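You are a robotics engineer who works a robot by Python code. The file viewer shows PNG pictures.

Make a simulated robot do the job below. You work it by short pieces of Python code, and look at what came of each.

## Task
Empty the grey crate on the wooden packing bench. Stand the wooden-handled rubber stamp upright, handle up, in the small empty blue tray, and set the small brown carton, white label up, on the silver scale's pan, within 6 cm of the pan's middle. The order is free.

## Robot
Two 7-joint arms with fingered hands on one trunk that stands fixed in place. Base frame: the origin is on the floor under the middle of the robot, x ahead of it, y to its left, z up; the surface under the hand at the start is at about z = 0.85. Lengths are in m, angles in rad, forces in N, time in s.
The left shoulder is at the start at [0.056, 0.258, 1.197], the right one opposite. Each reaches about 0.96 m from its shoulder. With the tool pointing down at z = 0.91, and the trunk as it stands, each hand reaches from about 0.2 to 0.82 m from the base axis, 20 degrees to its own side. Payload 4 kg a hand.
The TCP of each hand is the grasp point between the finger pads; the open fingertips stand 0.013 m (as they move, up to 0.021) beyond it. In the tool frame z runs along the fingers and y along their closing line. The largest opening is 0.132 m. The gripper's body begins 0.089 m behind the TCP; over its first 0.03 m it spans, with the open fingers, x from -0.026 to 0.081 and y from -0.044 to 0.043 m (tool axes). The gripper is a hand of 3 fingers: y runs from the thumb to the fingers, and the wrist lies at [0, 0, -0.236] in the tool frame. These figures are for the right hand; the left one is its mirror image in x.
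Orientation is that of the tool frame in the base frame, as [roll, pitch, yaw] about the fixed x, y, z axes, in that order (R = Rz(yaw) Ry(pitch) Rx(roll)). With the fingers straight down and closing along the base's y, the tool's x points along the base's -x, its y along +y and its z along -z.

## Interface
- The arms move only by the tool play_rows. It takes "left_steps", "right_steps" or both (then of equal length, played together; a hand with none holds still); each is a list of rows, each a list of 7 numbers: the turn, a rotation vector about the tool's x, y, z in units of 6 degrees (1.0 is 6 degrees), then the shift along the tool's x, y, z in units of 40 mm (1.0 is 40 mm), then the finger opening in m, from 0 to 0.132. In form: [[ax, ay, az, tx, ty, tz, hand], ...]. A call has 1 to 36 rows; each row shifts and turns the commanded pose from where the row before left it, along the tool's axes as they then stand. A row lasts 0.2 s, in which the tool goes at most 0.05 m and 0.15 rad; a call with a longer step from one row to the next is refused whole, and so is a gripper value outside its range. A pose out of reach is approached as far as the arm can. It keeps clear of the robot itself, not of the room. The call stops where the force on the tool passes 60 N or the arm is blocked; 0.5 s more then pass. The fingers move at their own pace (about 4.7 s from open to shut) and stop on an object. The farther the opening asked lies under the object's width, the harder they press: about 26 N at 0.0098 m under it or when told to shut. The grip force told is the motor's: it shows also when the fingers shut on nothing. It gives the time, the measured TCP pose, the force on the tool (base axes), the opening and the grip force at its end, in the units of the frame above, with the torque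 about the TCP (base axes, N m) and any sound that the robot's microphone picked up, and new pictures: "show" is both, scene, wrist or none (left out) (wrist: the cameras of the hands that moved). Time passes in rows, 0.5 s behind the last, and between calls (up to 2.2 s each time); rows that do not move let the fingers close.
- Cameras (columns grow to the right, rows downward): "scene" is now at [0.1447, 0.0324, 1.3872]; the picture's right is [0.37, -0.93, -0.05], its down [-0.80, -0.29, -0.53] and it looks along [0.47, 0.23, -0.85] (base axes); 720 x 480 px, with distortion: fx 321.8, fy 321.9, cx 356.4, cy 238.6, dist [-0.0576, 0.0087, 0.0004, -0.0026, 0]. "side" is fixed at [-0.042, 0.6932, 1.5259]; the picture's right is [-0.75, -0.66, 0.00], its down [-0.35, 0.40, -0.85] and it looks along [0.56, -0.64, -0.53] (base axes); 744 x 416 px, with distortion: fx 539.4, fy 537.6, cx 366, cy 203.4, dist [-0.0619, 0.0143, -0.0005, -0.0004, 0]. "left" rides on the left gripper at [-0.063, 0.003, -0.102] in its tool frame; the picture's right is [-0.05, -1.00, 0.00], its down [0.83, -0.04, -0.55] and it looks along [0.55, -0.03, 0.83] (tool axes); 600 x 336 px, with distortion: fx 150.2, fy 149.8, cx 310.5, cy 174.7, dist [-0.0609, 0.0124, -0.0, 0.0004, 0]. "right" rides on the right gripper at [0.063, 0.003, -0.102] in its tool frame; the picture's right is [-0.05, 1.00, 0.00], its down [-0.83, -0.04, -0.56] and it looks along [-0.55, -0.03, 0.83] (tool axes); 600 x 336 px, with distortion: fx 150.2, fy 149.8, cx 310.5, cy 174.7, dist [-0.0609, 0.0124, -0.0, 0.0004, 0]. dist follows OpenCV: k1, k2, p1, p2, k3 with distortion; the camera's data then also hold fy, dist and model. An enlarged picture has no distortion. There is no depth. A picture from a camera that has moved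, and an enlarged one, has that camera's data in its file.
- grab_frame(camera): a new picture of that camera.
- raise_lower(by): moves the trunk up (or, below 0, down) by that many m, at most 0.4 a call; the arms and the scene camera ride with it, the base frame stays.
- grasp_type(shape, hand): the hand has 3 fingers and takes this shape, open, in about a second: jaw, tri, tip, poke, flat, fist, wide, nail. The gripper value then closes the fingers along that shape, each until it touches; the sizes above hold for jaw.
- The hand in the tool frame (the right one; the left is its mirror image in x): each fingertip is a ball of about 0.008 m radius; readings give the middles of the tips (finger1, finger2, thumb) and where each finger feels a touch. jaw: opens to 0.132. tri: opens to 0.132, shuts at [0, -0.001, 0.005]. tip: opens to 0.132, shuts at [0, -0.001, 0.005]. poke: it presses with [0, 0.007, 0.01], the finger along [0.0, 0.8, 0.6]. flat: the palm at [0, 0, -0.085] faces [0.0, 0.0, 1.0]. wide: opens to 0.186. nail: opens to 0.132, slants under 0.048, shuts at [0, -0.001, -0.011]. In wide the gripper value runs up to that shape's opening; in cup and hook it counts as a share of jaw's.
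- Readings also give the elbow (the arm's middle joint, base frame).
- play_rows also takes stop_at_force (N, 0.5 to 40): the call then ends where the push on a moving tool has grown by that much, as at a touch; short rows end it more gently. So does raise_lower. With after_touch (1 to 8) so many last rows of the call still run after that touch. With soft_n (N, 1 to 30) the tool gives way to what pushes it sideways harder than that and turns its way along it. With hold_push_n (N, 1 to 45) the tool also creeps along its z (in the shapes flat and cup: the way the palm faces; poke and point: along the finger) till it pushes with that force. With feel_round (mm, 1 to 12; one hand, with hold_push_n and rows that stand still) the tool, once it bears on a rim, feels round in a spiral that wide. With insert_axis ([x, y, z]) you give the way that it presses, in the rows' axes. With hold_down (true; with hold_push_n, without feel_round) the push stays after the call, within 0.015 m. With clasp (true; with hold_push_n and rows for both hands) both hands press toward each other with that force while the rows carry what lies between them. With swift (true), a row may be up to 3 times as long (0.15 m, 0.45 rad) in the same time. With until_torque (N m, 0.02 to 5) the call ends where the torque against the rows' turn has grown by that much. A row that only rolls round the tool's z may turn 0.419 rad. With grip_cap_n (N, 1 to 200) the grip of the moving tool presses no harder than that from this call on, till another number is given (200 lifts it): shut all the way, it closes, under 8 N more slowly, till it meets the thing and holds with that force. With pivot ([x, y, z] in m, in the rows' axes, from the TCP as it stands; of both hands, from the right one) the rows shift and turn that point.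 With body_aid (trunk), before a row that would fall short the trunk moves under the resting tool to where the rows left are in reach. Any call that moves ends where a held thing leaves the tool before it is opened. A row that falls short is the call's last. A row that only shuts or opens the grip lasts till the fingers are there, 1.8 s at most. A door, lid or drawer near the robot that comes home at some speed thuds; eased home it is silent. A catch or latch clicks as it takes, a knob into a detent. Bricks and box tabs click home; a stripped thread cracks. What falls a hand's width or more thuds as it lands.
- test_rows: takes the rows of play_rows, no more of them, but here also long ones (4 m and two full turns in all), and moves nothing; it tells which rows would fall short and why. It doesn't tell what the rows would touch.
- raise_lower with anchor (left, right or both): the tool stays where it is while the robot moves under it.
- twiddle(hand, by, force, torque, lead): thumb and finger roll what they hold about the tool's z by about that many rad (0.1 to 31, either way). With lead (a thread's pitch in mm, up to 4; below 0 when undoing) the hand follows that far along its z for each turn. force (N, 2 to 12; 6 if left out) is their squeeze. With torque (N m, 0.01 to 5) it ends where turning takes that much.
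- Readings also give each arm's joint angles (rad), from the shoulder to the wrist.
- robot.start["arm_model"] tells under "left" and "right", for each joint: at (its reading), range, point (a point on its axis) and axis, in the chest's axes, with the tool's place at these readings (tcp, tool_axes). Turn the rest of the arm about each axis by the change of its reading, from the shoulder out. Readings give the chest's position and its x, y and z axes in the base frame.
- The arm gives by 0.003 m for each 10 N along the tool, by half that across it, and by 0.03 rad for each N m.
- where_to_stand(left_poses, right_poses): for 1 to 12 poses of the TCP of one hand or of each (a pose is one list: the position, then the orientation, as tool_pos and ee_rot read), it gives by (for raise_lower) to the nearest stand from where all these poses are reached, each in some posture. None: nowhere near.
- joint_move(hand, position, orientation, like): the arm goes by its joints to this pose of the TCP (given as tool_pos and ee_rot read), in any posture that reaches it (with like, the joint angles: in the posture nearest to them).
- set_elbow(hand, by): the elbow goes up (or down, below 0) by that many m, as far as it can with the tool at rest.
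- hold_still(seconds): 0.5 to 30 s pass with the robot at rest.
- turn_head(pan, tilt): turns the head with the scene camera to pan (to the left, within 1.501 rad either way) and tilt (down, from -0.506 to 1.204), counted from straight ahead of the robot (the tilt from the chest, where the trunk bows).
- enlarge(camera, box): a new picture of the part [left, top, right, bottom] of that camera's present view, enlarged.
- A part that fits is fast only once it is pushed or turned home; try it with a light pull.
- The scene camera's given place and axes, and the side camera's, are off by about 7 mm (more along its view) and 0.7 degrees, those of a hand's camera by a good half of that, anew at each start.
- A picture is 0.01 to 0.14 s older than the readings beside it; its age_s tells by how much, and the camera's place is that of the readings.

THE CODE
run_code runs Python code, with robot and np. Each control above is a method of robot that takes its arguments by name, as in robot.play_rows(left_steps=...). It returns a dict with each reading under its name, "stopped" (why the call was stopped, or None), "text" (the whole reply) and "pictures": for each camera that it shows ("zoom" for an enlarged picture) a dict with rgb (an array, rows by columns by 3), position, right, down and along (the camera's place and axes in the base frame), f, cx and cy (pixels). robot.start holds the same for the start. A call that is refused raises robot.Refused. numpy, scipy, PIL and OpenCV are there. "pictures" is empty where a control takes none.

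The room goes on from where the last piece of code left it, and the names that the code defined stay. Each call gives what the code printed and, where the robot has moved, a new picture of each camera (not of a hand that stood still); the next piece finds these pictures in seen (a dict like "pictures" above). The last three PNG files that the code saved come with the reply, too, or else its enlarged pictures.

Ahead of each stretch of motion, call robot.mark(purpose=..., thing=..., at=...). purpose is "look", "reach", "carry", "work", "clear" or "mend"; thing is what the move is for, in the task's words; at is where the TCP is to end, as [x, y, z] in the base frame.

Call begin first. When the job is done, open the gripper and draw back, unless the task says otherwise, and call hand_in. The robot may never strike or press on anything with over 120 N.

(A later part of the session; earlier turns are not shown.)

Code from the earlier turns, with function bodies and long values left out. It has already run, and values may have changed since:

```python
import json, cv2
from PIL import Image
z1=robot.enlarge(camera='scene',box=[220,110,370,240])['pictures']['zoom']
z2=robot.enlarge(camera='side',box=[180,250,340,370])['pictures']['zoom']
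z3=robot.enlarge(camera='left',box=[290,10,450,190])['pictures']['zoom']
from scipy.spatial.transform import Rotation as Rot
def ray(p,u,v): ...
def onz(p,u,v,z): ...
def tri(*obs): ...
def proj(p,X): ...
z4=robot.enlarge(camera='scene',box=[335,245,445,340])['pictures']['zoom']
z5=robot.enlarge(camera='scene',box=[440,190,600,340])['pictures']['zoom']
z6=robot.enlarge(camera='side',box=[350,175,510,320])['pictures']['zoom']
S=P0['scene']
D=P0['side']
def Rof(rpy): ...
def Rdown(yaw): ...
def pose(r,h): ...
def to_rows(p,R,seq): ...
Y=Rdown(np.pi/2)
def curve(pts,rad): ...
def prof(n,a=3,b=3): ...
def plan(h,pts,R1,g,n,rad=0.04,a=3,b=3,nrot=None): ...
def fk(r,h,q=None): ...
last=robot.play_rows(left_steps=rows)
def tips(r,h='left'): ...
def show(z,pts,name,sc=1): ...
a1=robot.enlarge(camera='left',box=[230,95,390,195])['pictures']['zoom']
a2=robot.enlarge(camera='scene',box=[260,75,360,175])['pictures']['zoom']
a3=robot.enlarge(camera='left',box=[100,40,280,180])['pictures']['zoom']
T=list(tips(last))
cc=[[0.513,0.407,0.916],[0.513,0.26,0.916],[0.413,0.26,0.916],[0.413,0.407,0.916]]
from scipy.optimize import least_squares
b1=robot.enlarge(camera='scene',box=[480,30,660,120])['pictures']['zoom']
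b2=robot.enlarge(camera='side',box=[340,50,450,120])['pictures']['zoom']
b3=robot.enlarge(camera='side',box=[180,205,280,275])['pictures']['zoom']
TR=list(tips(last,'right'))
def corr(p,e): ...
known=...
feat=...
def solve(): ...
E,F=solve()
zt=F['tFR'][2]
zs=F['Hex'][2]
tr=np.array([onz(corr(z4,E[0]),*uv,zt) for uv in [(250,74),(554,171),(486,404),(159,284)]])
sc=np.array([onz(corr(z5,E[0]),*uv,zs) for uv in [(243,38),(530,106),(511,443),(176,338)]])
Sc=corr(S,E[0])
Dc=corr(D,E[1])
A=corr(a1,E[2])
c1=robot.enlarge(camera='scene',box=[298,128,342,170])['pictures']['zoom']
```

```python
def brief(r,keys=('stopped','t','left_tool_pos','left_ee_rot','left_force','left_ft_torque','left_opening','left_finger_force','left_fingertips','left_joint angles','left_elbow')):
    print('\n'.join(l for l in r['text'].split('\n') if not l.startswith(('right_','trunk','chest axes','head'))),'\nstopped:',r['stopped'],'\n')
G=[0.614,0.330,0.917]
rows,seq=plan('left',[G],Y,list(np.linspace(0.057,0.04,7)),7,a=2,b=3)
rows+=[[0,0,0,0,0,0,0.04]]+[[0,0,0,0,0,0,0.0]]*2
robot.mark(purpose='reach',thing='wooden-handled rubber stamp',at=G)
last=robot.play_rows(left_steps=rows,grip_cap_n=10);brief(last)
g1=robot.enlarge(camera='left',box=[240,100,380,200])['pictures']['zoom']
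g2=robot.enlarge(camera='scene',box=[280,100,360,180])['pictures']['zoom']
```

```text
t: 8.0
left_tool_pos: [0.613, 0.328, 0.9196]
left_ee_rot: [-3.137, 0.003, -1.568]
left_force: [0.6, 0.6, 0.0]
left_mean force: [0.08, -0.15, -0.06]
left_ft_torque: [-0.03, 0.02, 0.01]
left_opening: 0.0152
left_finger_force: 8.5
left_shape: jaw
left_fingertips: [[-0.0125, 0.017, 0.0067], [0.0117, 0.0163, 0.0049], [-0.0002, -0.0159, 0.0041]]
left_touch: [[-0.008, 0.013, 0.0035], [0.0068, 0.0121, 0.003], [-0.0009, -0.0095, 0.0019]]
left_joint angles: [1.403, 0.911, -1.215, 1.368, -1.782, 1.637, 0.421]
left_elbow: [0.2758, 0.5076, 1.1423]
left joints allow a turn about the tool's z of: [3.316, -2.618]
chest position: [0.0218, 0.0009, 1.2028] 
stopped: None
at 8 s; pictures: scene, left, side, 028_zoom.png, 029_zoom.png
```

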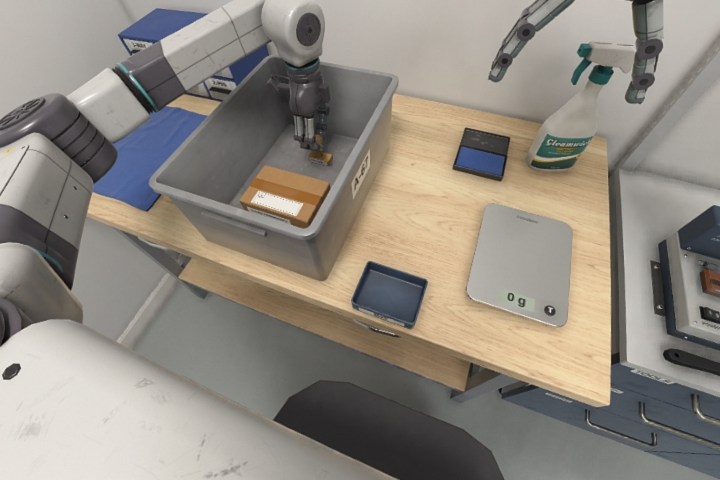

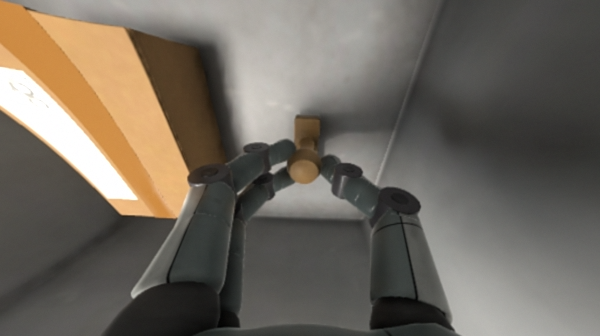

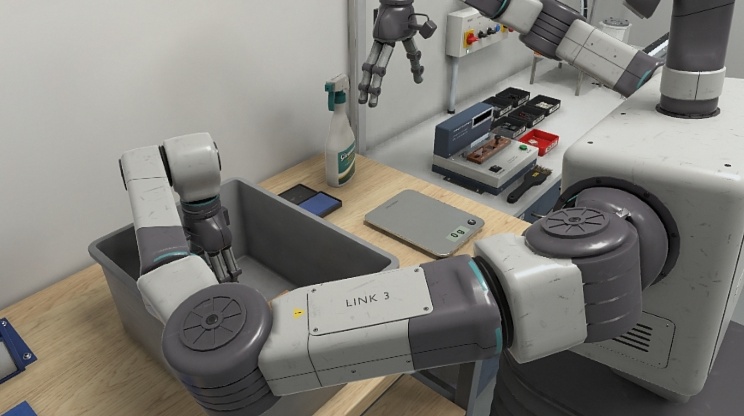

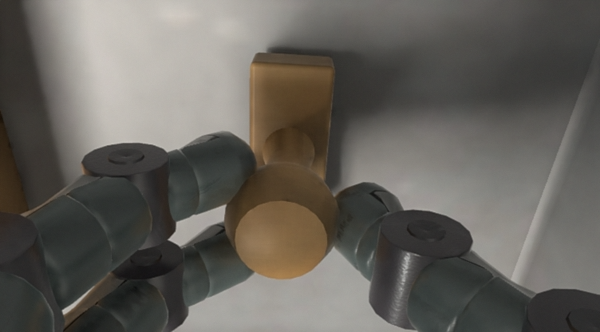

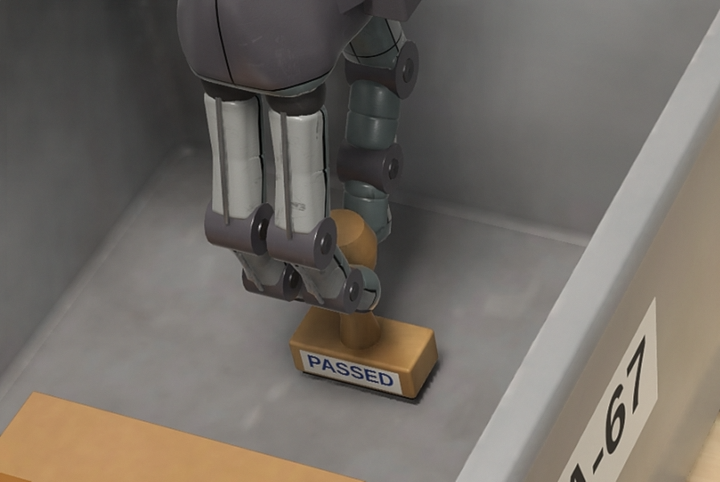

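```python
G1=corr(g1,E[2]);G2=corr(g2,E[0])
print('sNL',tri((G1,251,64),(G2,290,343)),F['sNL'])
print('top',onz(G1,281,239,0.929),onz(G1,281,239,0.925))
for dz in (0,0.003,0.006):
    print(dz,proj(G2,F['sNR']+[0,0,dz]),proj(G2,F['sNL']+[0,0,dz]),proj(G2,F['stop']+[0,0,dz]),proj(G1,F['stop']+[0,0,dz]),proj(G1,F['sNL']+[0,0,dz]),proj(G1,F['sFL']+[0,0,dz]))
p,R=pose(last,'left')
TRAY=np.array([0.353,0.075])
rows,seq=plan('left',[[p[0],p[1],1.135],[*TRAY,1.135],[*TRAY,0.975]],Y,0.0,24,rad=[(0.11,0.12),(0.08,0.08)])
for q,Q,g in seq: print(q)
print(robot.test_rows(left_steps=rows)['text'])
```

```text
sNL (array([0.5992, 0.3537, 0.8745]), array([0.0005, 0.0005])) [0.6013 0.3553 0.8704]
top [0.6099 0.3311 0.929 ] [0.6099 0.3285 0.925 ]
0 [410.4534 374.2152] [289.3006 346.6582] [339.4117 229.5588] [295.0243 234.6701] [260.547   56.5407] [340.7321  61.9472]
0.003 [409.4748 368.4551] [287.9178 340.8983] [338.1206 222.973 ] [294.9051 241.9687] [259.8228  58.9156] [341.4798  64.4274]
0.006 [408.4893 362.6542] [286.5253 335.0984] [336.8198 216.3383] [294.7801 249.6219] [259.0715  61.3792] [342.2556  67.0004]
[0.613  0.328  0.9275]
[0.613  0.328  0.9433]
[0.613  0.328  0.9671]
[0.613  0.328  0.9987]
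[0.6129 0.3279 1.0304]
[0.6101 0.3251 1.0617]
[0.6014 0.3167 1.0908]
[0.586  0.3017 1.1137]
[0.5657 0.282  1.1276]
[0.5435 0.2604 1.1339]
[0.5208 0.2383 1.135 ]
[0.4981 0.2162 1.135 ]
[0.4755 0.1942 1.135 ]
[0.4528 0.1721 1.135 ]
[0.4301 0.15   1.135 ]
[0.4074 0.1279 1.1349]
[0.3851 0.1062 1.1299]
[0.3661 0.0878 1.1132]
[0.3556 0.0775 1.0855]
[0.353  0.075  1.0541]
[0.353  0.075  1.0225]
[0.353  0.075  0.9987]
[0.353  0.075  0.9829]
[0.353 0.075 0.975]
every row is in reach
left fingertips at the last pose, as now bent (base frame): [[0.336, 0.088, 0.969], [0.337, 0.064, 0.97], [0.369, 0.076, 0.971]]
at 8 s; pictures: scene, side
```

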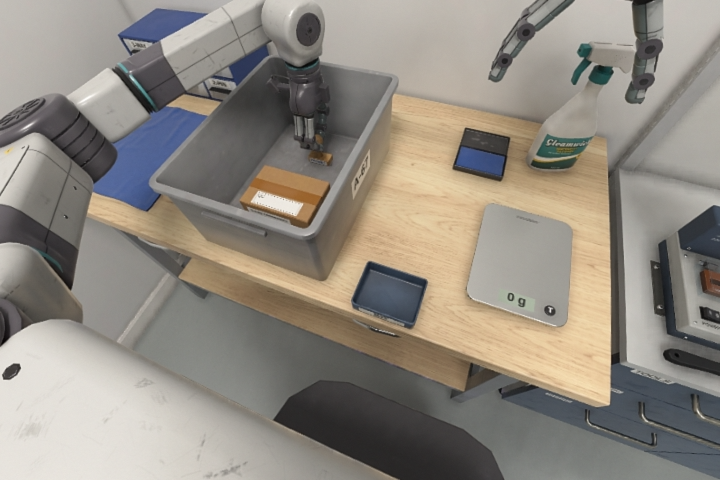

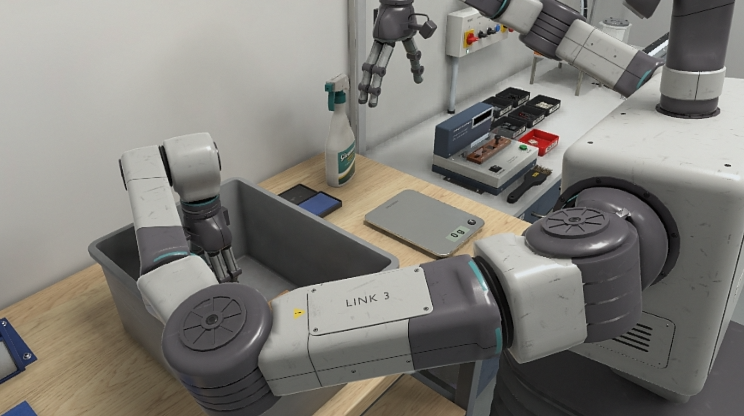

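```python
TRAY=np.array([0.353,0.071])
rows,seq=plan('left',[[p[0],p[1],1.128],[*TRAY,1.128],[*TRAY,0.975]],Y,0.0,24,rad=[(0.11,0.12),(0.08,0.08)])
robot.mark(purpose='carry',thing='wooden-handled rubber stamp',at=[0.353,0.071,0.916])
last=robot.play_rows(left_steps=rows);brief(last);print(fk(last,'left')[0])
h1=robot.enlarge(camera='left',box=[220,70,400,200])['pictures']['zoom']
h2=robot.enlarge(camera='scene',box=[300,190,460,340])['pictures']['zoom']
```

```text
t: 14.0
left_tool_pos: [0.3525, 0.0728, 0.975]
left_ee_rot: [3.141, -0.004, -1.567]
left_force: [-0.2, -0.4, 0.0]
left_ft_torque: [-0.03, 0.0, -0.05]
left_opening: 0.0163
left_finger_force: 9.8
left_shape: jaw
left_fingertips: [[-0.0116, 0.0167, 0.0049], [0.012, 0.0138, 0.0041], [-0.0002, -0.0159, 0.0041]]
left_touch: [[-0.0073, 0.0118, 0.0038], [0.0071, 0.0116, 0.0031], [-0.0007, -0.0104, 0.0027]]
left_joint angles: [1.798, 0.679, -1.609, 2.142, -1.508, 1.543, 1.464]
left_elbow: [0.3394, 0.4476, 1.2206]
left joints allow a turn about the tool's z of: [4.363, -1.571]
chest position: [0.0217, 0.0013, 1.2009] 
stopped: None 

[[0.0562 0.1841 1.1966]
 [0.0563 0.2577 1.1967]
 [0.1353 0.3217 1.2037]
 [0.3393 0.4465 1.2207]
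 [0.3837 0.3314 1.22  ]
 [0.3467 0.0727 1.2137]
 [0.347  0.0725 1.1587]
 [0.3479 0.0718 0.9774]]
at 14 s; pictures: scene, left, side, 034_zoom.png, 035_zoom.png
```

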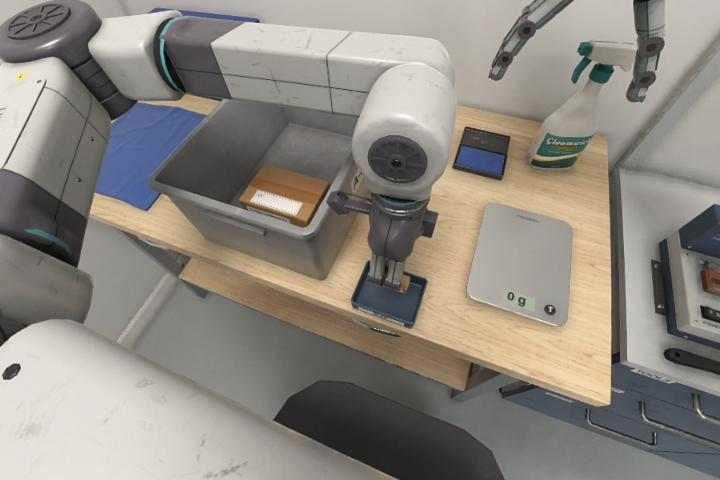

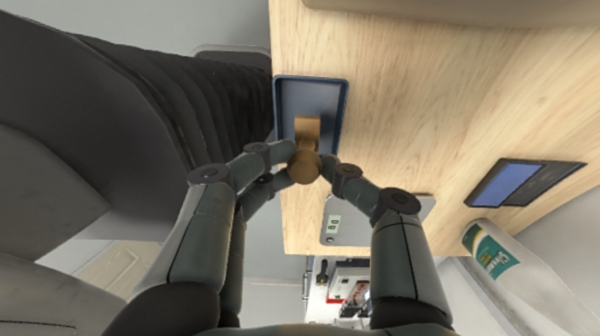

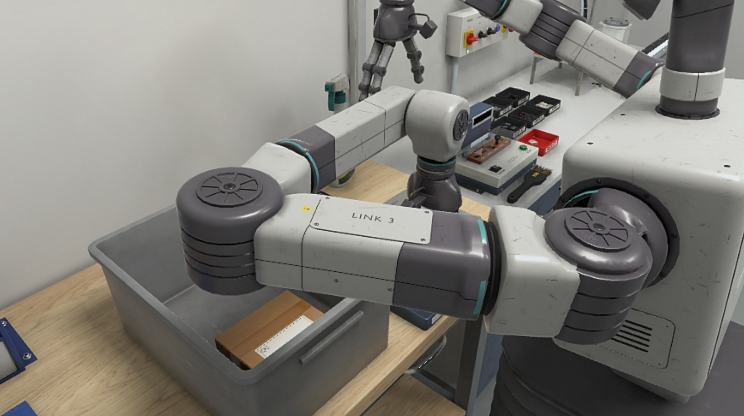

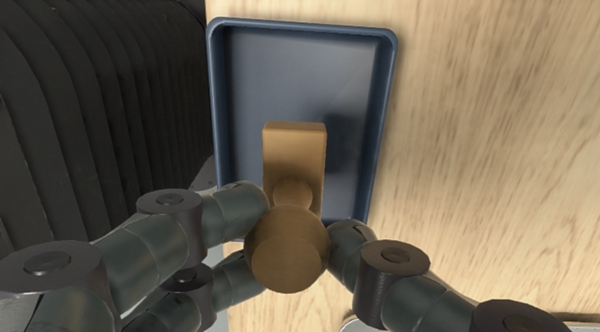

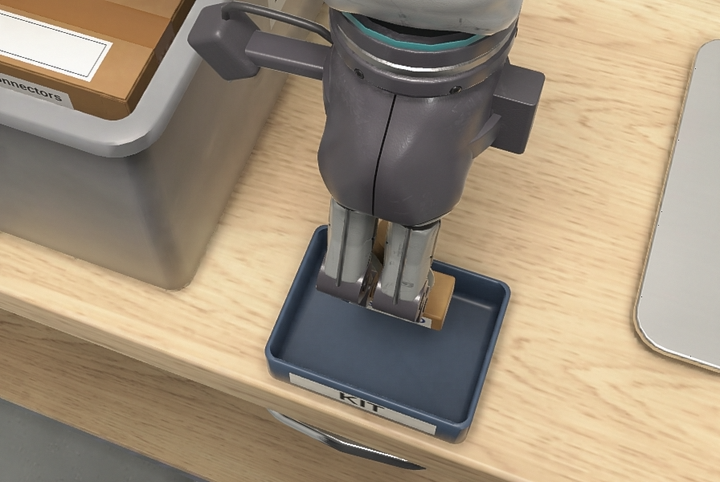

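```python
H1=corr(h1,E[2]);H2=corr(h2,E[0])
o,d=ray(H2,189,38);edge=[o+d*(x-o[0])/d[0] for x in (0.335,0.35,0.365)];print('camera edge',edge)
print('tray corners',onz(H1,206,15,0.88),onz(H1,399,28,0.88),onz(H1,364,232,0.88))
if max(e[1] for e in edge)<0.178:
    rows,seq=plan('left',[[0.353,0.072,0.930]],Y,0.0,4,a=1,b=2)
    last=robot.play_rows(left_steps=rows);brief(last)
    rows,seq=plan('left',[[0.353,0.072,0.911]],Y,0.0,10,a=0,b=0)
    last=robot.play_rows(left_steps=rows,stop_at_force=2.0);brief(last)
    h3=robot.enlarge(camera='left',box=[220,70,400,200])['pictures']['zoom']
    h4=robot.enlarge(camera='scene',box=[335,245,445,340])['pictures']['zoom']
```

```text
camera edge [array([0.335 , 0.1521, 1.108 ]), array([0.35  , 0.162 , 1.0859]), array([0.365 , 0.1719, 1.0638])]
tray corners [0.3101 0.1306 0.88  ] [0.3942 0.1307 0.88  ] [0.3943 0.0294 0.88  ]
t: 15.1
left_tool_pos: [0.3523, 0.0705, 0.9294]
left_ee_rot: [-3.14, 0.0, -1.576]
left_force: [-0.4, 0.2, -0.2]
left_ft_torque: [-0.01, -0.01, 0.04]
left_opening: 0.0163
left_finger_force: 9.7
left_shape: jaw
left_fingertips: [[-0.0116, 0.0167, 0.0049], [0.012, 0.0138, 0.0041], [-0.0002, -0.0159, 0.0041]]
left_touch: [[-0.0082, 0.012, 0.0033], [0.007, 0.0107, 0.0031], [-0.0017, -0.0102, 0.0019]]
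left_joint angles: [1.731, 0.667, -1.667, 2.135, -1.609, 1.491, 1.464]
left_elbow: [0.3399, 0.4445, 1.1998]
left joints allow a turn about the tool's z of: [4.363, -1.571]
chest position: [0.0217, 0.0014, 1.2009] 
stopped: None 

t: 17.5
left_tool_pos: [0.3548, 0.0725, 0.9117]
left_ee_rot: [-3.14, 0.0, -1.568]
left_force: [-0.3, 1.5, 1.3]
left_ft_torque: [-0.01, 0.0, -0.03]
left_opening: 0.0145
left_finger_force: 9.4
left_shape: jaw
left_fingertips: [[-0.0116, 0.0167, 0.0049], [0.012, 0.0138, 0.0041], [-0.0003, -0.0152, 0.0036]]
left_touch: [[-0.0072, 0.0124, 0.0037], [0.0073, 0.011, 0.0027], [-0.0007, -0.0078, 0.0005]]
left_joint angles: [1.703, 0.668, -1.689, 2.126, -1.646, 1.468, 1.466]
left_elbow: [0.3434, 0.443, 1.1875]
left joints allow a turn about the tool's z of: [4.363, -1.571]
chest position: [0.0216, 0.0013, 1.2009] 
stopped: None
at 18 s; pictures: scene, left, side, 039_zoom.png, 040_zoom.png
```

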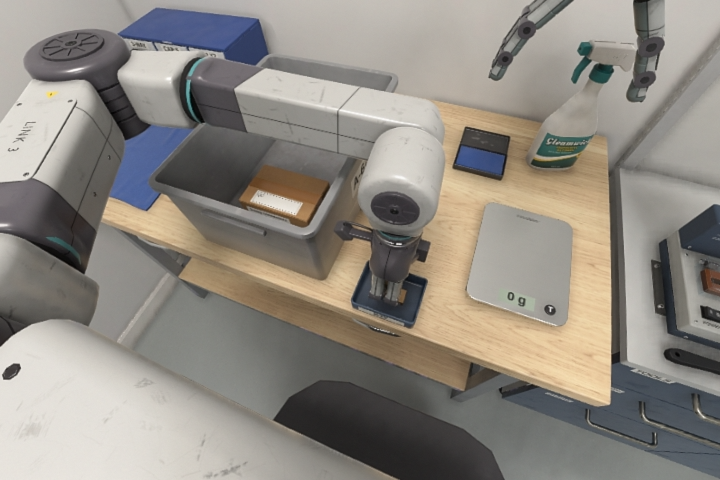

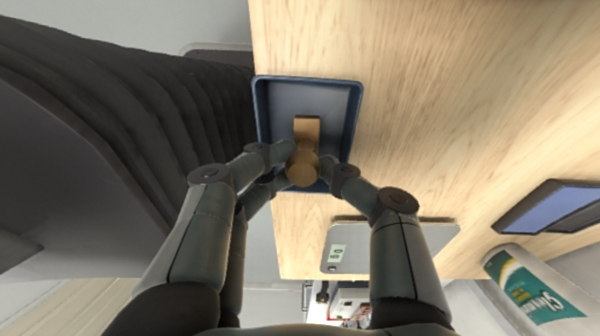

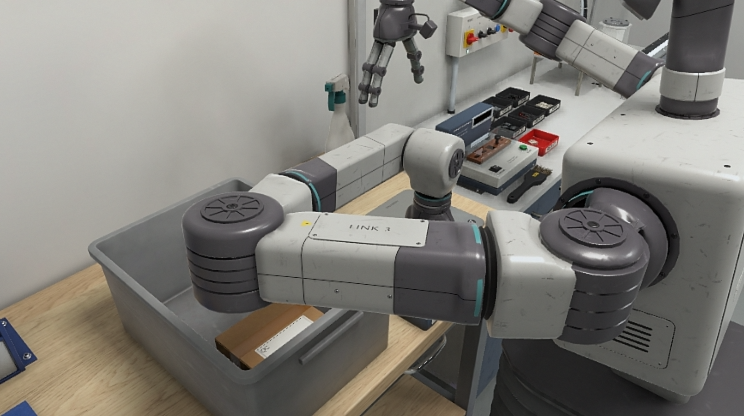

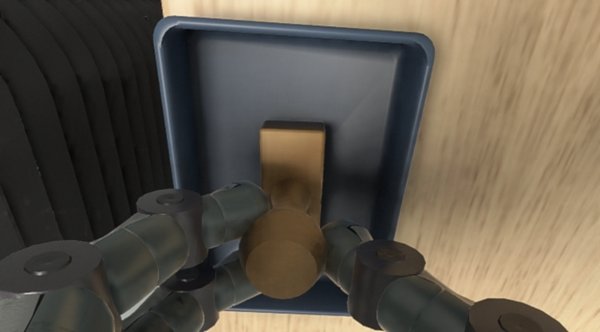

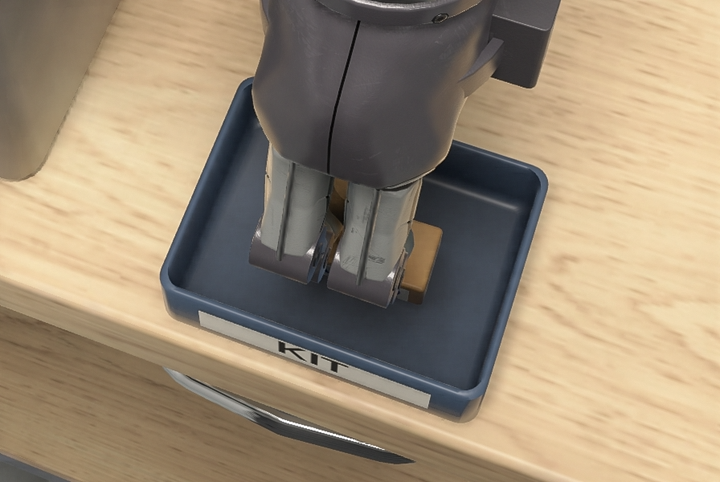

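```python
p,R=pose(last,'left')
up=[0.354,0.072,0.975]
robot.mark(purpose='clear',thing='wooden-handled rubber stamp',at=up)
rows,seq=plan('left',[up],Y,[0.052,0.058,0.064,0.07],4,a=2,b=1)
last=robot.play_rows(left_steps=[[0,0,0,0,0,0,0.046]]+rows);brief(last)
h5=robot.enlarge(camera='left',box=[220,70,400,200])['pictures']['zoom']
```

```text
t: 20.0
left_tool_pos: [0.3538, 0.0715, 0.9748]
left_ee_rot: [-3.138, -0.002, -1.568]
left_force: [0.2, 0.2, 1.2]
left_ft_torque: [0.01, 0.0, 0.01]
left_opening: 0.0683
left_finger_force: 0.1
left_shape: jaw
left_fingertips: [[-0.0126, 0.042, 0.0046], [0.0127, 0.0417, 0.0053], [-0.0003, -0.0439, 0.0039]]
left_joint angles: [1.799, 0.674, -1.609, 2.136, -1.51, 1.546, 1.466]
left_elbow: [0.3394, 0.4431, 1.2225]
left joints allow a turn about the tool's z of: [4.363, -1.571]
chest position: [0.0218, 0.0013, 1.2004] 
stopped: None
at 20 s; pictures: scene, left, side, 043_zoom.png
```

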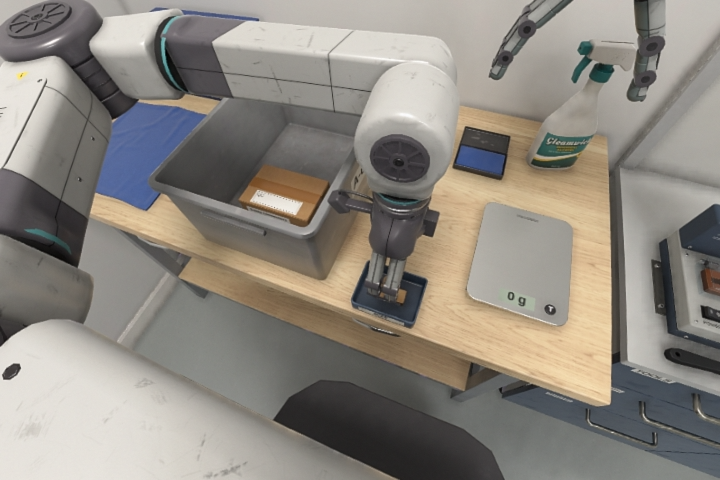

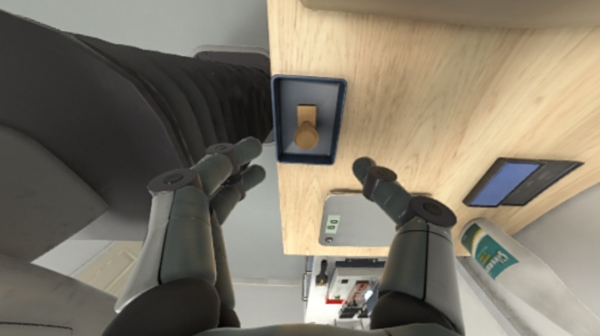

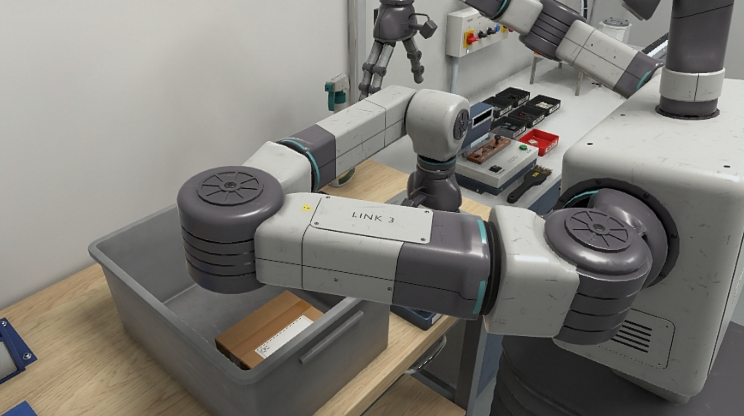

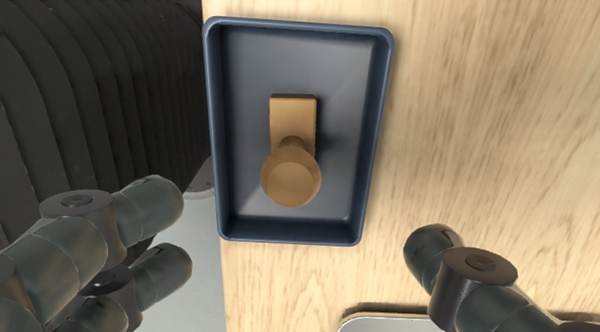

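```python
p,R=pose(last,'left')
C=np.array([0.4635,0.330])
n=16
rows,seq=plan('left',[[p[0],p[1],1.08],[*C,1.08],[*C,0.955]],Y,list(np.linspace(0.074,0.132,11))+[0.132]*5,n,rad=[(0.08,0.08),(0.08,0.09)],a=2)
t=robot.test_rows(left_steps=rows)['text'];print(t)
if t.startswith('every'):
    robot.mark(purpose='reach',thing='small brown carton',at=[*C,0.894])
    last=robot.play_rows(left_steps=rows);brief(last);print(fk(last,'left')[0])
    k1=robot.enlarge(camera='left',box=[170,40,450,220])['pictures']['zoom']
    show(corr(k1,E[2]),[F['cFL'],F['cFR'],F['cNL'],[0.4138,0.2552,0.9144]],'k1')
```

```text
every row is in reach
left fingertips at the last pose, as now bent (base frame): [[0.422, 0.343, 0.951], [0.422, 0.319, 0.951], [0.507, 0.33, 0.952]]
t: 24.2
left_tool_pos: [0.4637, 0.3295, 0.9569]
left_ee_rot: [3.14, 0.001, -1.575]
left_force: [0.6, -0.3, -0.4]
left_ft_torque: [0.0, 0.0, 0.0]
left_opening: 0.1319
left_finger_force: 0.0
left_shape: jaw
left_fingertips: [[-0.0125, 0.0741, 0.0053], [0.0122, 0.0746, 0.0046], [0.001, -0.0752, 0.0032]]
left_joint angles: [1.695, 1.292, -1.555, 1.925, -1.578, 1.574, 0.628]
left_elbow: [0.1801, 0.5768, 1.1958]
left joints allow a turn about the tool's z of: [3.491, -2.269]
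chest position: [0.0205, 0.0025, 1.2011] 
stopped: None 

[[0.055  0.1853 1.1966]
 [0.0551 0.2589 1.1966]
 [0.0831 0.3568 1.1962]
 [0.1788 0.5767 1.1954]
 [0.2936 0.5316 1.1956]
 [0.4592 0.3293 1.1962]
 [0.4593 0.3295 1.1412]
 [0.4598 0.3301 0.9599]]
k1 [0.5133 0.4043 0.9145] [417.9512  42.1798]
k1 [0.5136 0.2561 0.9144] [358.7478 296.8045]
k1 [0.414  0.4039 0.9148] [181.8976  28.5095]
k1 [0.4138 0.2552 0.9144] [223.7684 292.6573]
at 24 s; pictures: scene, left, side, k1.png
```

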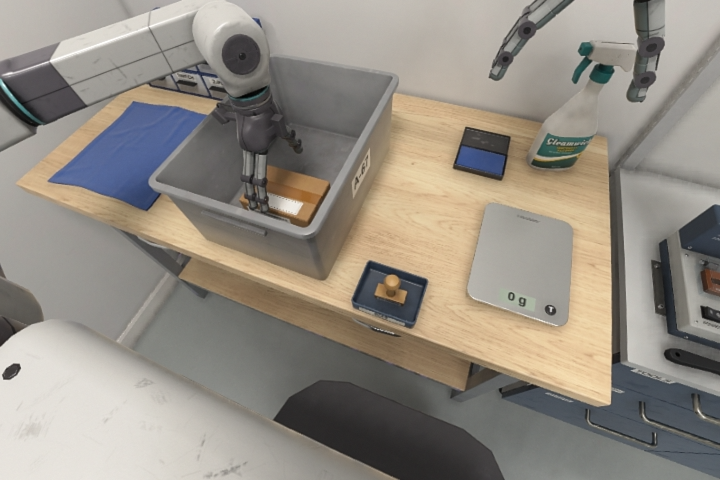

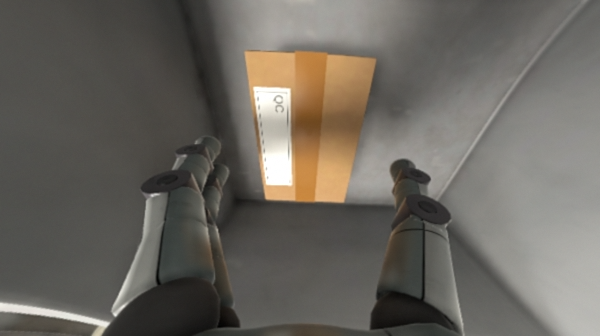

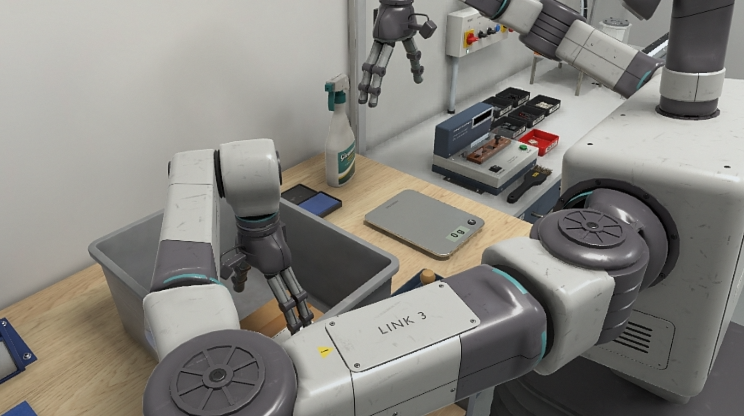

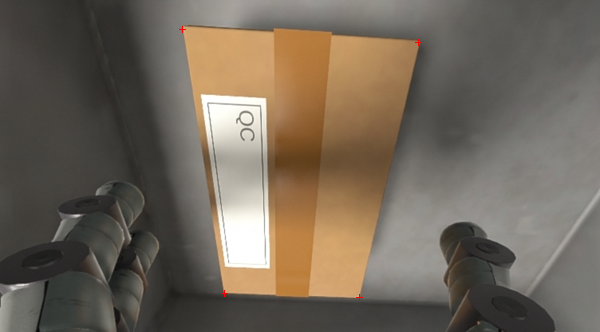

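```python
rows,seq=plan('left',[[*C,0.894]],Y,0.132,5,a=2,b=2)
rows+=[[0,0,0,0,0,0,0.088]]*3
last=robot.play_rows(left_steps=rows,grip_cap_n=20);brief(last)
k2=robot.enlarge(camera='left',box=[170,10,450,220])['pictures']['zoom']
k3=robot.enlarge(camera='scene',box=[220,130,350,240])['pictures']['zoom']
grasp_c=last
```

```text
t: 27.6
left_tool_pos: [0.4638, 0.3311, 0.8924]
left_ee_rot: [3.136, 0.001, -1.569]
left_force: [-1.3, -0.4, 0.1]
left_mean force: [-0.7, -0.3, 0.1]
left_ft_torque: [0.0, 0.06, -0.01]
left_opening: 0.0917
left_finger_force: 11.8
left_shape: jaw
left_fingertips: [[-0.011, 0.0527, 0.0047], [0.0116, 0.0528, 0.005], [-0.0006, -0.0567, 0.0038]]
left_touch: [[-0.0116, 0.0479, 0.0049], [0.0118, 0.0482, 0.0053], [-0.0002, -0.0516, 0.0045]]
left_joint angles: [1.641, 1.283, -1.655, 1.909, -1.641, 1.438, 0.635]
left_elbow: [0.1808, 0.5782, 1.1825]
left joints allow a turn about the tool's z of: [3.491, -2.269]
chest position: [0.022, 0.0009, 1.2014] 
stopped: None
at 28 s; pictures: scene, left, side, 050_zoom.png, 051_zoom.png
```

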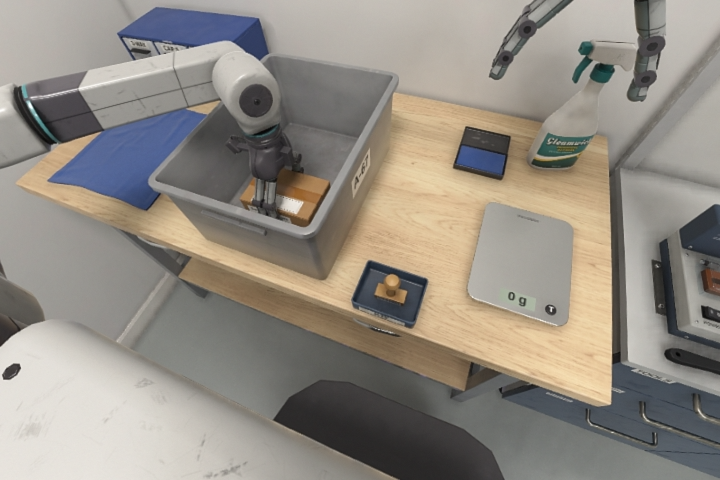

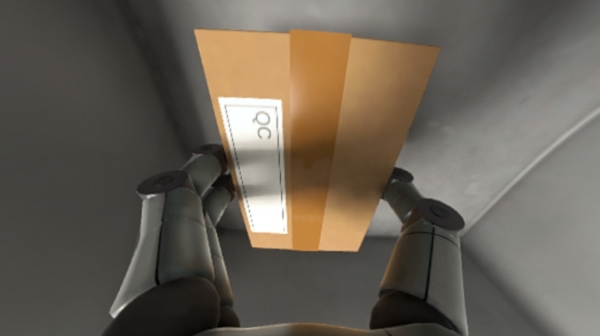

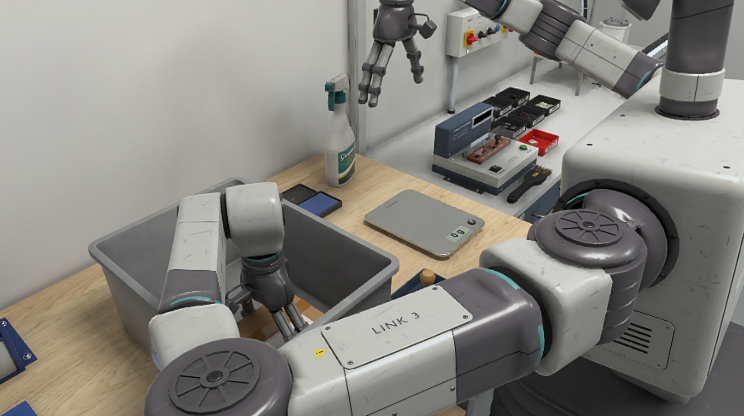

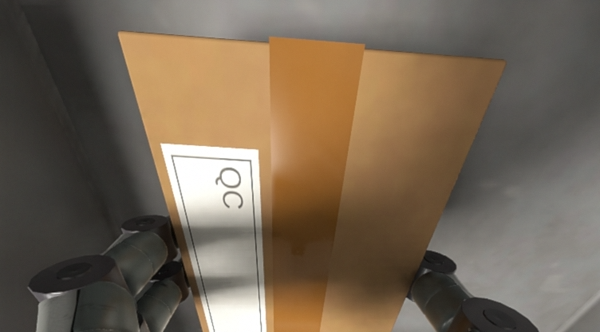

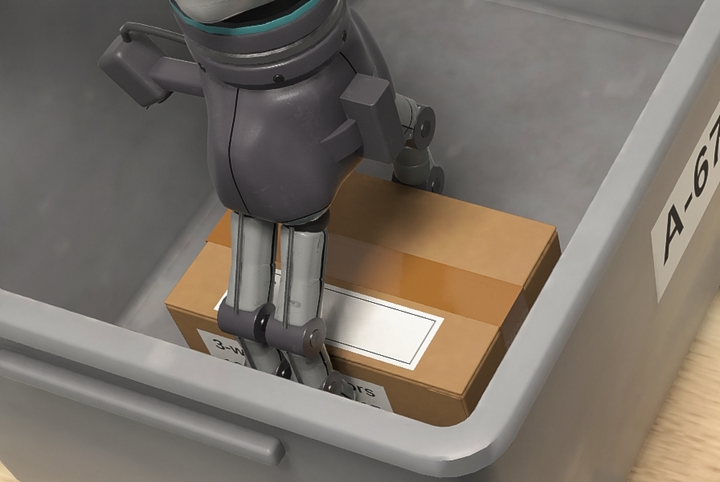

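```python
SC=np.array([0.508,-0.131])
robot.mark(purpose='carry',thing='small brown carton',at=[*SC,0.907])
rows,seq=plan('left',[[0.466,0.330,0.99]],Y,0.08,6,a=3,b=1)
last=robot.play_rows(left_steps=rows,grip_cap_n=20);brief(last)
```

```text
t: 29.5
left_tool_pos: [0.4669, 0.3297, 0.9908]
left_ee_rot: [3.14, 0.0, -1.571]
left_force: [0.4, 0.2, -3.5]
left_ft_torque: [-0.03, 0.03, 0.0]
left_opening: 0.0911
left_finger_force: 19.8
left_shape: jaw
left_fingertips: [[-0.011, 0.0527, 0.0047], [0.0116, 0.0528, 0.005], [-0.0006, -0.0567, 0.0038]]
left_touch: [[-0.0124, 0.0475, 0.0058], [0.0128, 0.0477, 0.0054], [0.0003, -0.0507, 0.0034]]
left_joint angles: [1.749, 1.288, -1.527, 1.92, -1.538, 1.641, 0.632]
left_elbow: [0.1792, 0.5755, 1.1993]
left joints allow a turn about the tool's z of: [3.491, -2.269]
chest position: [0.0225, 0.0011, 1.2014] 
stopped: None
at 29 s; pictures: scene, left, side
```

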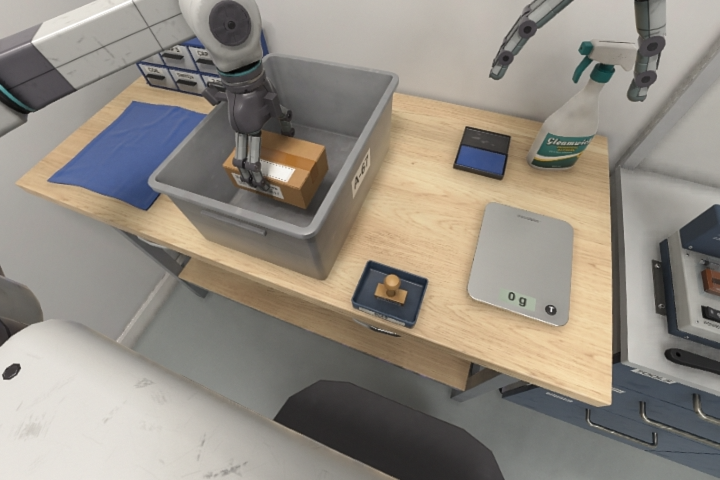

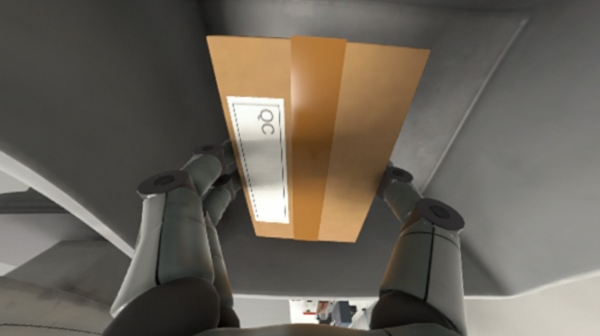

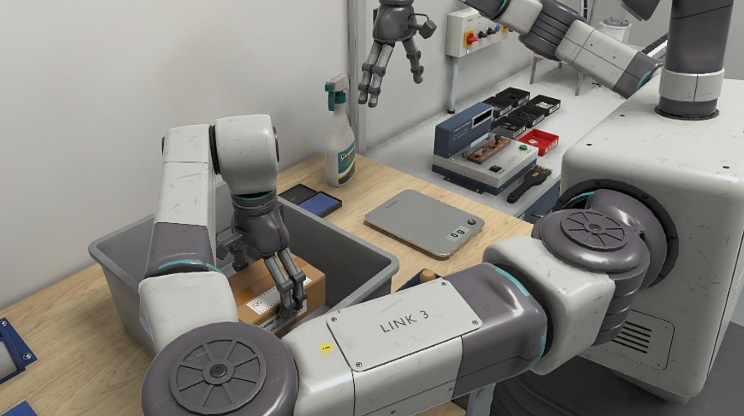

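```python
Lc=corr(seen['left'],E[2])
def fitbox(cam,uvs,r):
    p,R=pose(r,'left')
    M=np.array([[-.0497,.0742,0],[.0497,.0742,0],[.0497,-.0742,0],[-.0497,-.0742,0]])
    def res(x): return np.ravel([proj(cam,p+x[:3]+Rot.from_rotvec(x[3:]).apply(m))-uv for m,uv in zip(M,uvs)])
    s=least_squares(res,[0,0,0.02,0,0,0]);return s.x,np.abs(s.fun).max()
print('at grasp',fitbox(Lc,[(194,29),(440,48),(358,251),(251,247)],last))
print('now',fitbox(Lc,[(206,36),(430,50),(355,242),(255,236)],last))
m1=robot.enlarge(camera='scene',box=[205,110,345,220])['pictures']['zoom']
m2=robot.enlarge(camera='side',box=[220,240,345,340])['pictures']['zoom']
m3=robot.grab_frame(camera='left')['pictures']['left']
for nme,z in (('m1',m1),('m2',m2),('m3',m3)): show(z,[],nme)
```

```text
at grasp (array([ 0.0008, -0.0003,  0.0208, -0.014 , -0.004 , -0.0055]), np.float64(0.2679181939947739))
now (array([ 0.0005, -0.0007,  0.012 ,  0.0124, -0.0356, -0.0018]), np.float64(0.5602552507360201))
at 29 s; pictures: m1.png, m2.png, m3.png
```

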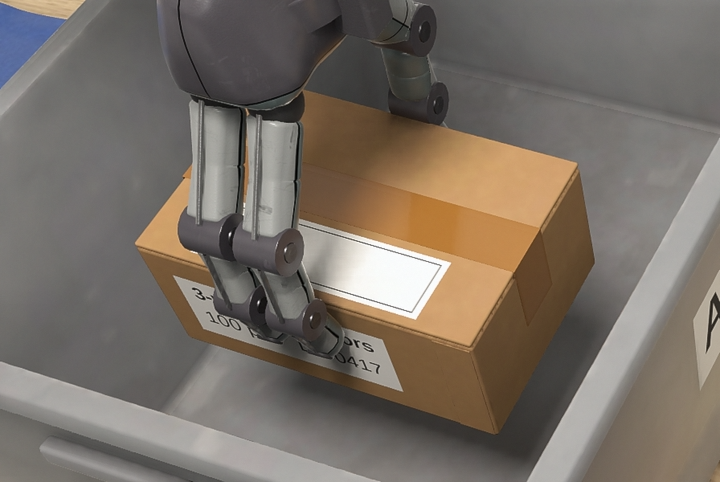

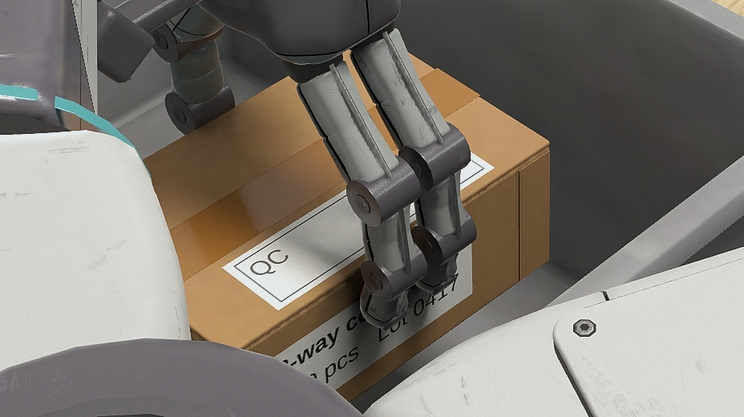

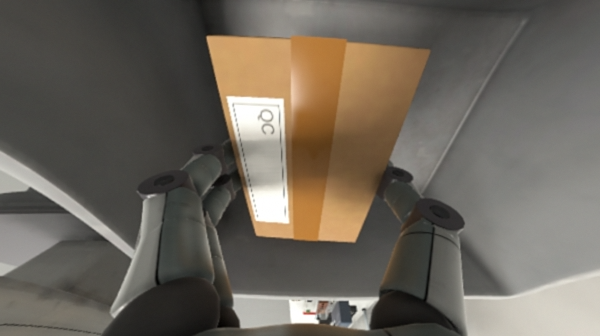

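```python
def boxcorners(cam):
    im=cam['rgb'].astype(np.uint8);hsv=cv2.cvtColor(im,cv2.COLOR_RGB2HSV)
    return im
before=robot.enlarge(camera='left',box=[170,10,450,260])['pictures']['zoom']
last=robot.hold_still(seconds=1.0);brief(last)
after=robot.enlarge(camera='left',box=[170,10,450,260])['pictures']['zoom']
show(before,[],'before');show(after,[],'after')
Image.fromarray(np.clip(128+3*(after['rgb'].astype(int)-before['rgb'].astype(int)),0,255).astype(np.uint8)).save('diff.png')
```

```text
t: 30.5
left_tool_pos: [0.4668, 0.3296, 0.9907]
left_ee_rot: [3.14, 0.0, -1.571]
left_force: [-0.7, 0.4, -3.4]
left_mean force: [-0.12, 0.03, -3.11]
left_ft_torque: [0.0, 0.03, 0.0]
left_opening: 0.0911
left_finger_force: 20.2
left_shape: jaw
left_fingertips: [[-0.011, 0.0527, 0.0047], [0.0116, 0.0528, 0.005], [-0.0006, -0.0567, 0.0038]]
left_touch: [[-0.0119, 0.048, 0.0056], [0.0114, 0.0484, 0.0046], [0.0003, -0.0509, 0.0028]]
left_joint angles: [1.749, 1.288, -1.527, 1.92, -1.538, 1.641, 0.632]
left_elbow: [0.1792, 0.5755, 1.1993]
chest position: [0.0224, 0.001, 1.2014] 
stopped: None
at 30 s; pictures: scene, side, before.png, after.png, diff.png
```

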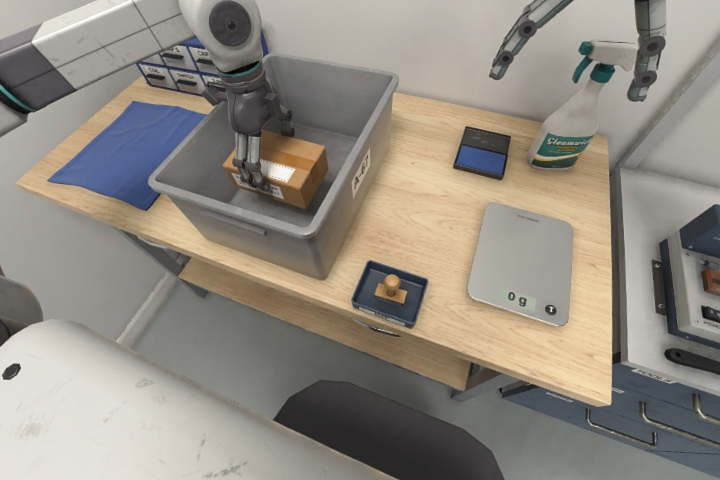

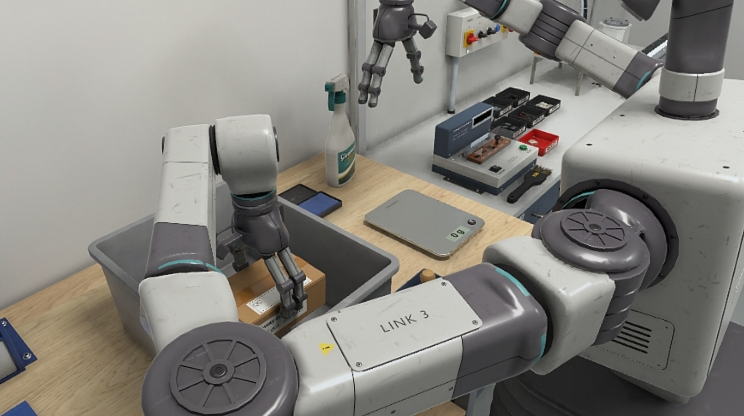

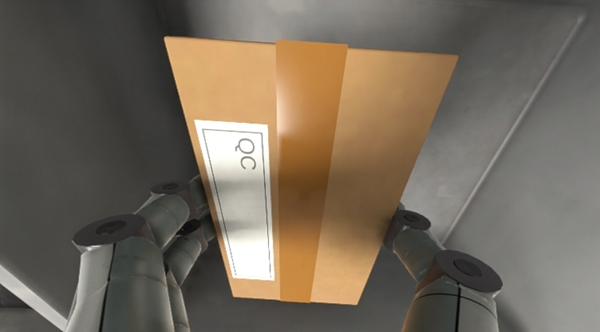

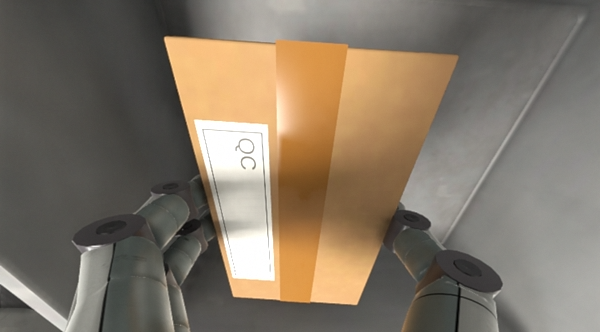

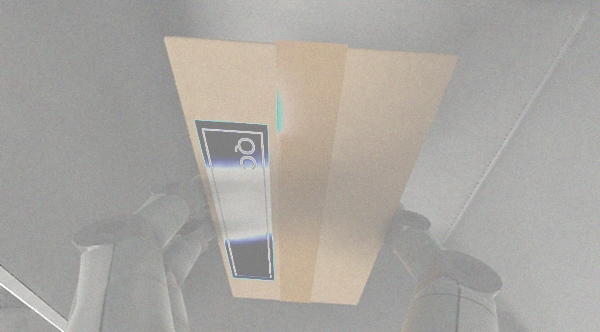

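```python
M1=corr(m1,E[0]);M2=corr(m2,E[1])
print(tri((M1,472,346),(M2,549,141)),tri((M1,497,434),(M2,549,262)))
p,R=pose(last,'left');pr,RR=pose(last,'right')
Y2=Rot.from_rotvec([-0.02,0.033,0])*Y
n=26
rows,seq=plan('left',[[p[0],p[1],1.115],[*SC,1.115],[*SC,0.94]],Y2,0.078,n,rad=[(0.08,0.055),(0.18,0.14)],a=4,b=5)
rr,sq=plan('right',[[0.48,-0.39,pr[2]]],RR,0.132,16)
rr+=[[0,0,0,0,0,0,0.132]]*(n-16)
for q,Q,g in seq: print(q)
t=robot.test_rows(left_steps=rows,right_steps=rr)['text'];print(t)
if t.startswith('every'):
    robot.mark(purpose='carry',thing='small brown carton',at=[*SC,0.917])
    last=robot.play_rows(left_steps=rows,right_steps=rr,grip_cap_n=26);print(last['text'],last['stopped'])
    n1=robot.enlarge(camera='scene',box=[430,170,610,340])['pictures']['zoom']
    n2=robot.enlarge(camera='left',box=[170,10,450,260])['pictures']['zoom']
```

```text
(array([0.4196, 0.2543, 0.9984]), array([0.0005, 0.0005])) (array([0.421 , 0.2566, 0.94  ]), array([0.0002, 0.0002]))
[0.4668 0.3296 0.997 ]
[0.4668 0.3296 1.0096]
[0.4668 0.3296 1.0285]
[0.4669 0.3287 1.0537]
[0.4675 0.3217 1.0843]
[0.4693 0.3021 1.1082]
[0.472  0.2719 1.115 ]
[0.4748 0.2405 1.115 ]
[0.4776 0.2091 1.115 ]
[0.4804 0.1777 1.115 ]
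[0.4832 0.1463 1.115 ]
[0.486  0.1149 1.115 ]
[0.4888 0.0835 1.115 ]
[0.4916 0.0522 1.115 ]
[0.4944 0.0208 1.1141]
[ 0.4972 -0.0104  1.1104]
[ 0.4999 -0.0409  1.1031]
[ 0.5025 -0.0697  1.0908]
[ 0.5048 -0.095   1.0723]
[ 0.5065 -0.1142  1.0475]
[ 0.5075 -0.1258  1.0184]
[ 0.5079 -0.1302  0.9925]
[ 0.508  -0.131   0.9715]
[ 0.508  -0.131   0.9558]
[ 0.508  -0.131   0.9453]
[ 0.508 -0.131  0.94 ]
every row is in reach
left fingertips at the last pose, as now bent (base frame): [[0.454, -0.119, 0.936], [0.454, -0.143, 0.936], [0.564, -0.131, 0.934]]
right fingertips at the last pose, as now bent (base frame): [[0.467, -0.318, 1.175], [0.491, -0.318, 1.175], [0.479, -0.467, 1.176]]
t: 36.7
left_tool_pos: [0.5059, -0.1316, 0.9392]
left_ee_rot: [3.118, -0.017, -1.573]
left_force: [-0.3, 0.0, -3.5]
left_ft_torque: [0.01, 0.02, 0.0]
left_opening: 0.0907
left_finger_force: 25.1
left_shape: jaw
left_fingertips: [[-0.011, 0.0527, 0.0047], [0.0116, 0.0528, 0.005], [0.0001, -0.0562, 0.0049]]
left_touch: [[-0.0116, 0.0471, 0.0049], [0.0116, 0.0465, 0.0046], [0.0, -0.0509, 0.0042]]
left_joint angles: [1.716, 0.014, -1.641, 1.192, -1.511, 1.499, 1.173]
left_elbow: [0.3956, 0.2326, 1.2018]
right_tool_pos: [0.4795, -0.391, 1.1816]
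right_ee_rot: [3.141, -0.001, -3.141]
right_force: [-0.7, 0.1, -0.9]
right_ft_torque: [0.02, 0.01, 0.0]
right_opening: 0.132
right_finger_force: 0.0
right_shape: jaw
right_fingertips: [[0.0116, 0.0743, 0.0053], [-0.0123, 0.0743, 0.0051], [0.0, -0.0755, 0.0043]]
right_joint angles: [2.15, 1.225, -1.548, 1.635, -1.384, 1.997, 2.021]
right_elbow: [0.1872, -0.5655, 1.2603]
left joints allow a turn about the tool's z of: [4.014, -1.745]
right joints allow a turn about the tool's z of: [0.873, -4.887]
trunk travel left (down, up): [-0.23, 0.231]
chest position: [0.0214, -0.0028, 1.2031]
chest axes: [[0.9901, 0.0003, -0.1406], [0.0, 1.0, 0.0021], [0.1406, -0.0021, 0.9901]]
head pan, tilt: [0.38, 0.883] None
at 37 s; pictures: scene, right, left, side, 064_zoom.png, 065_zoom.png
```

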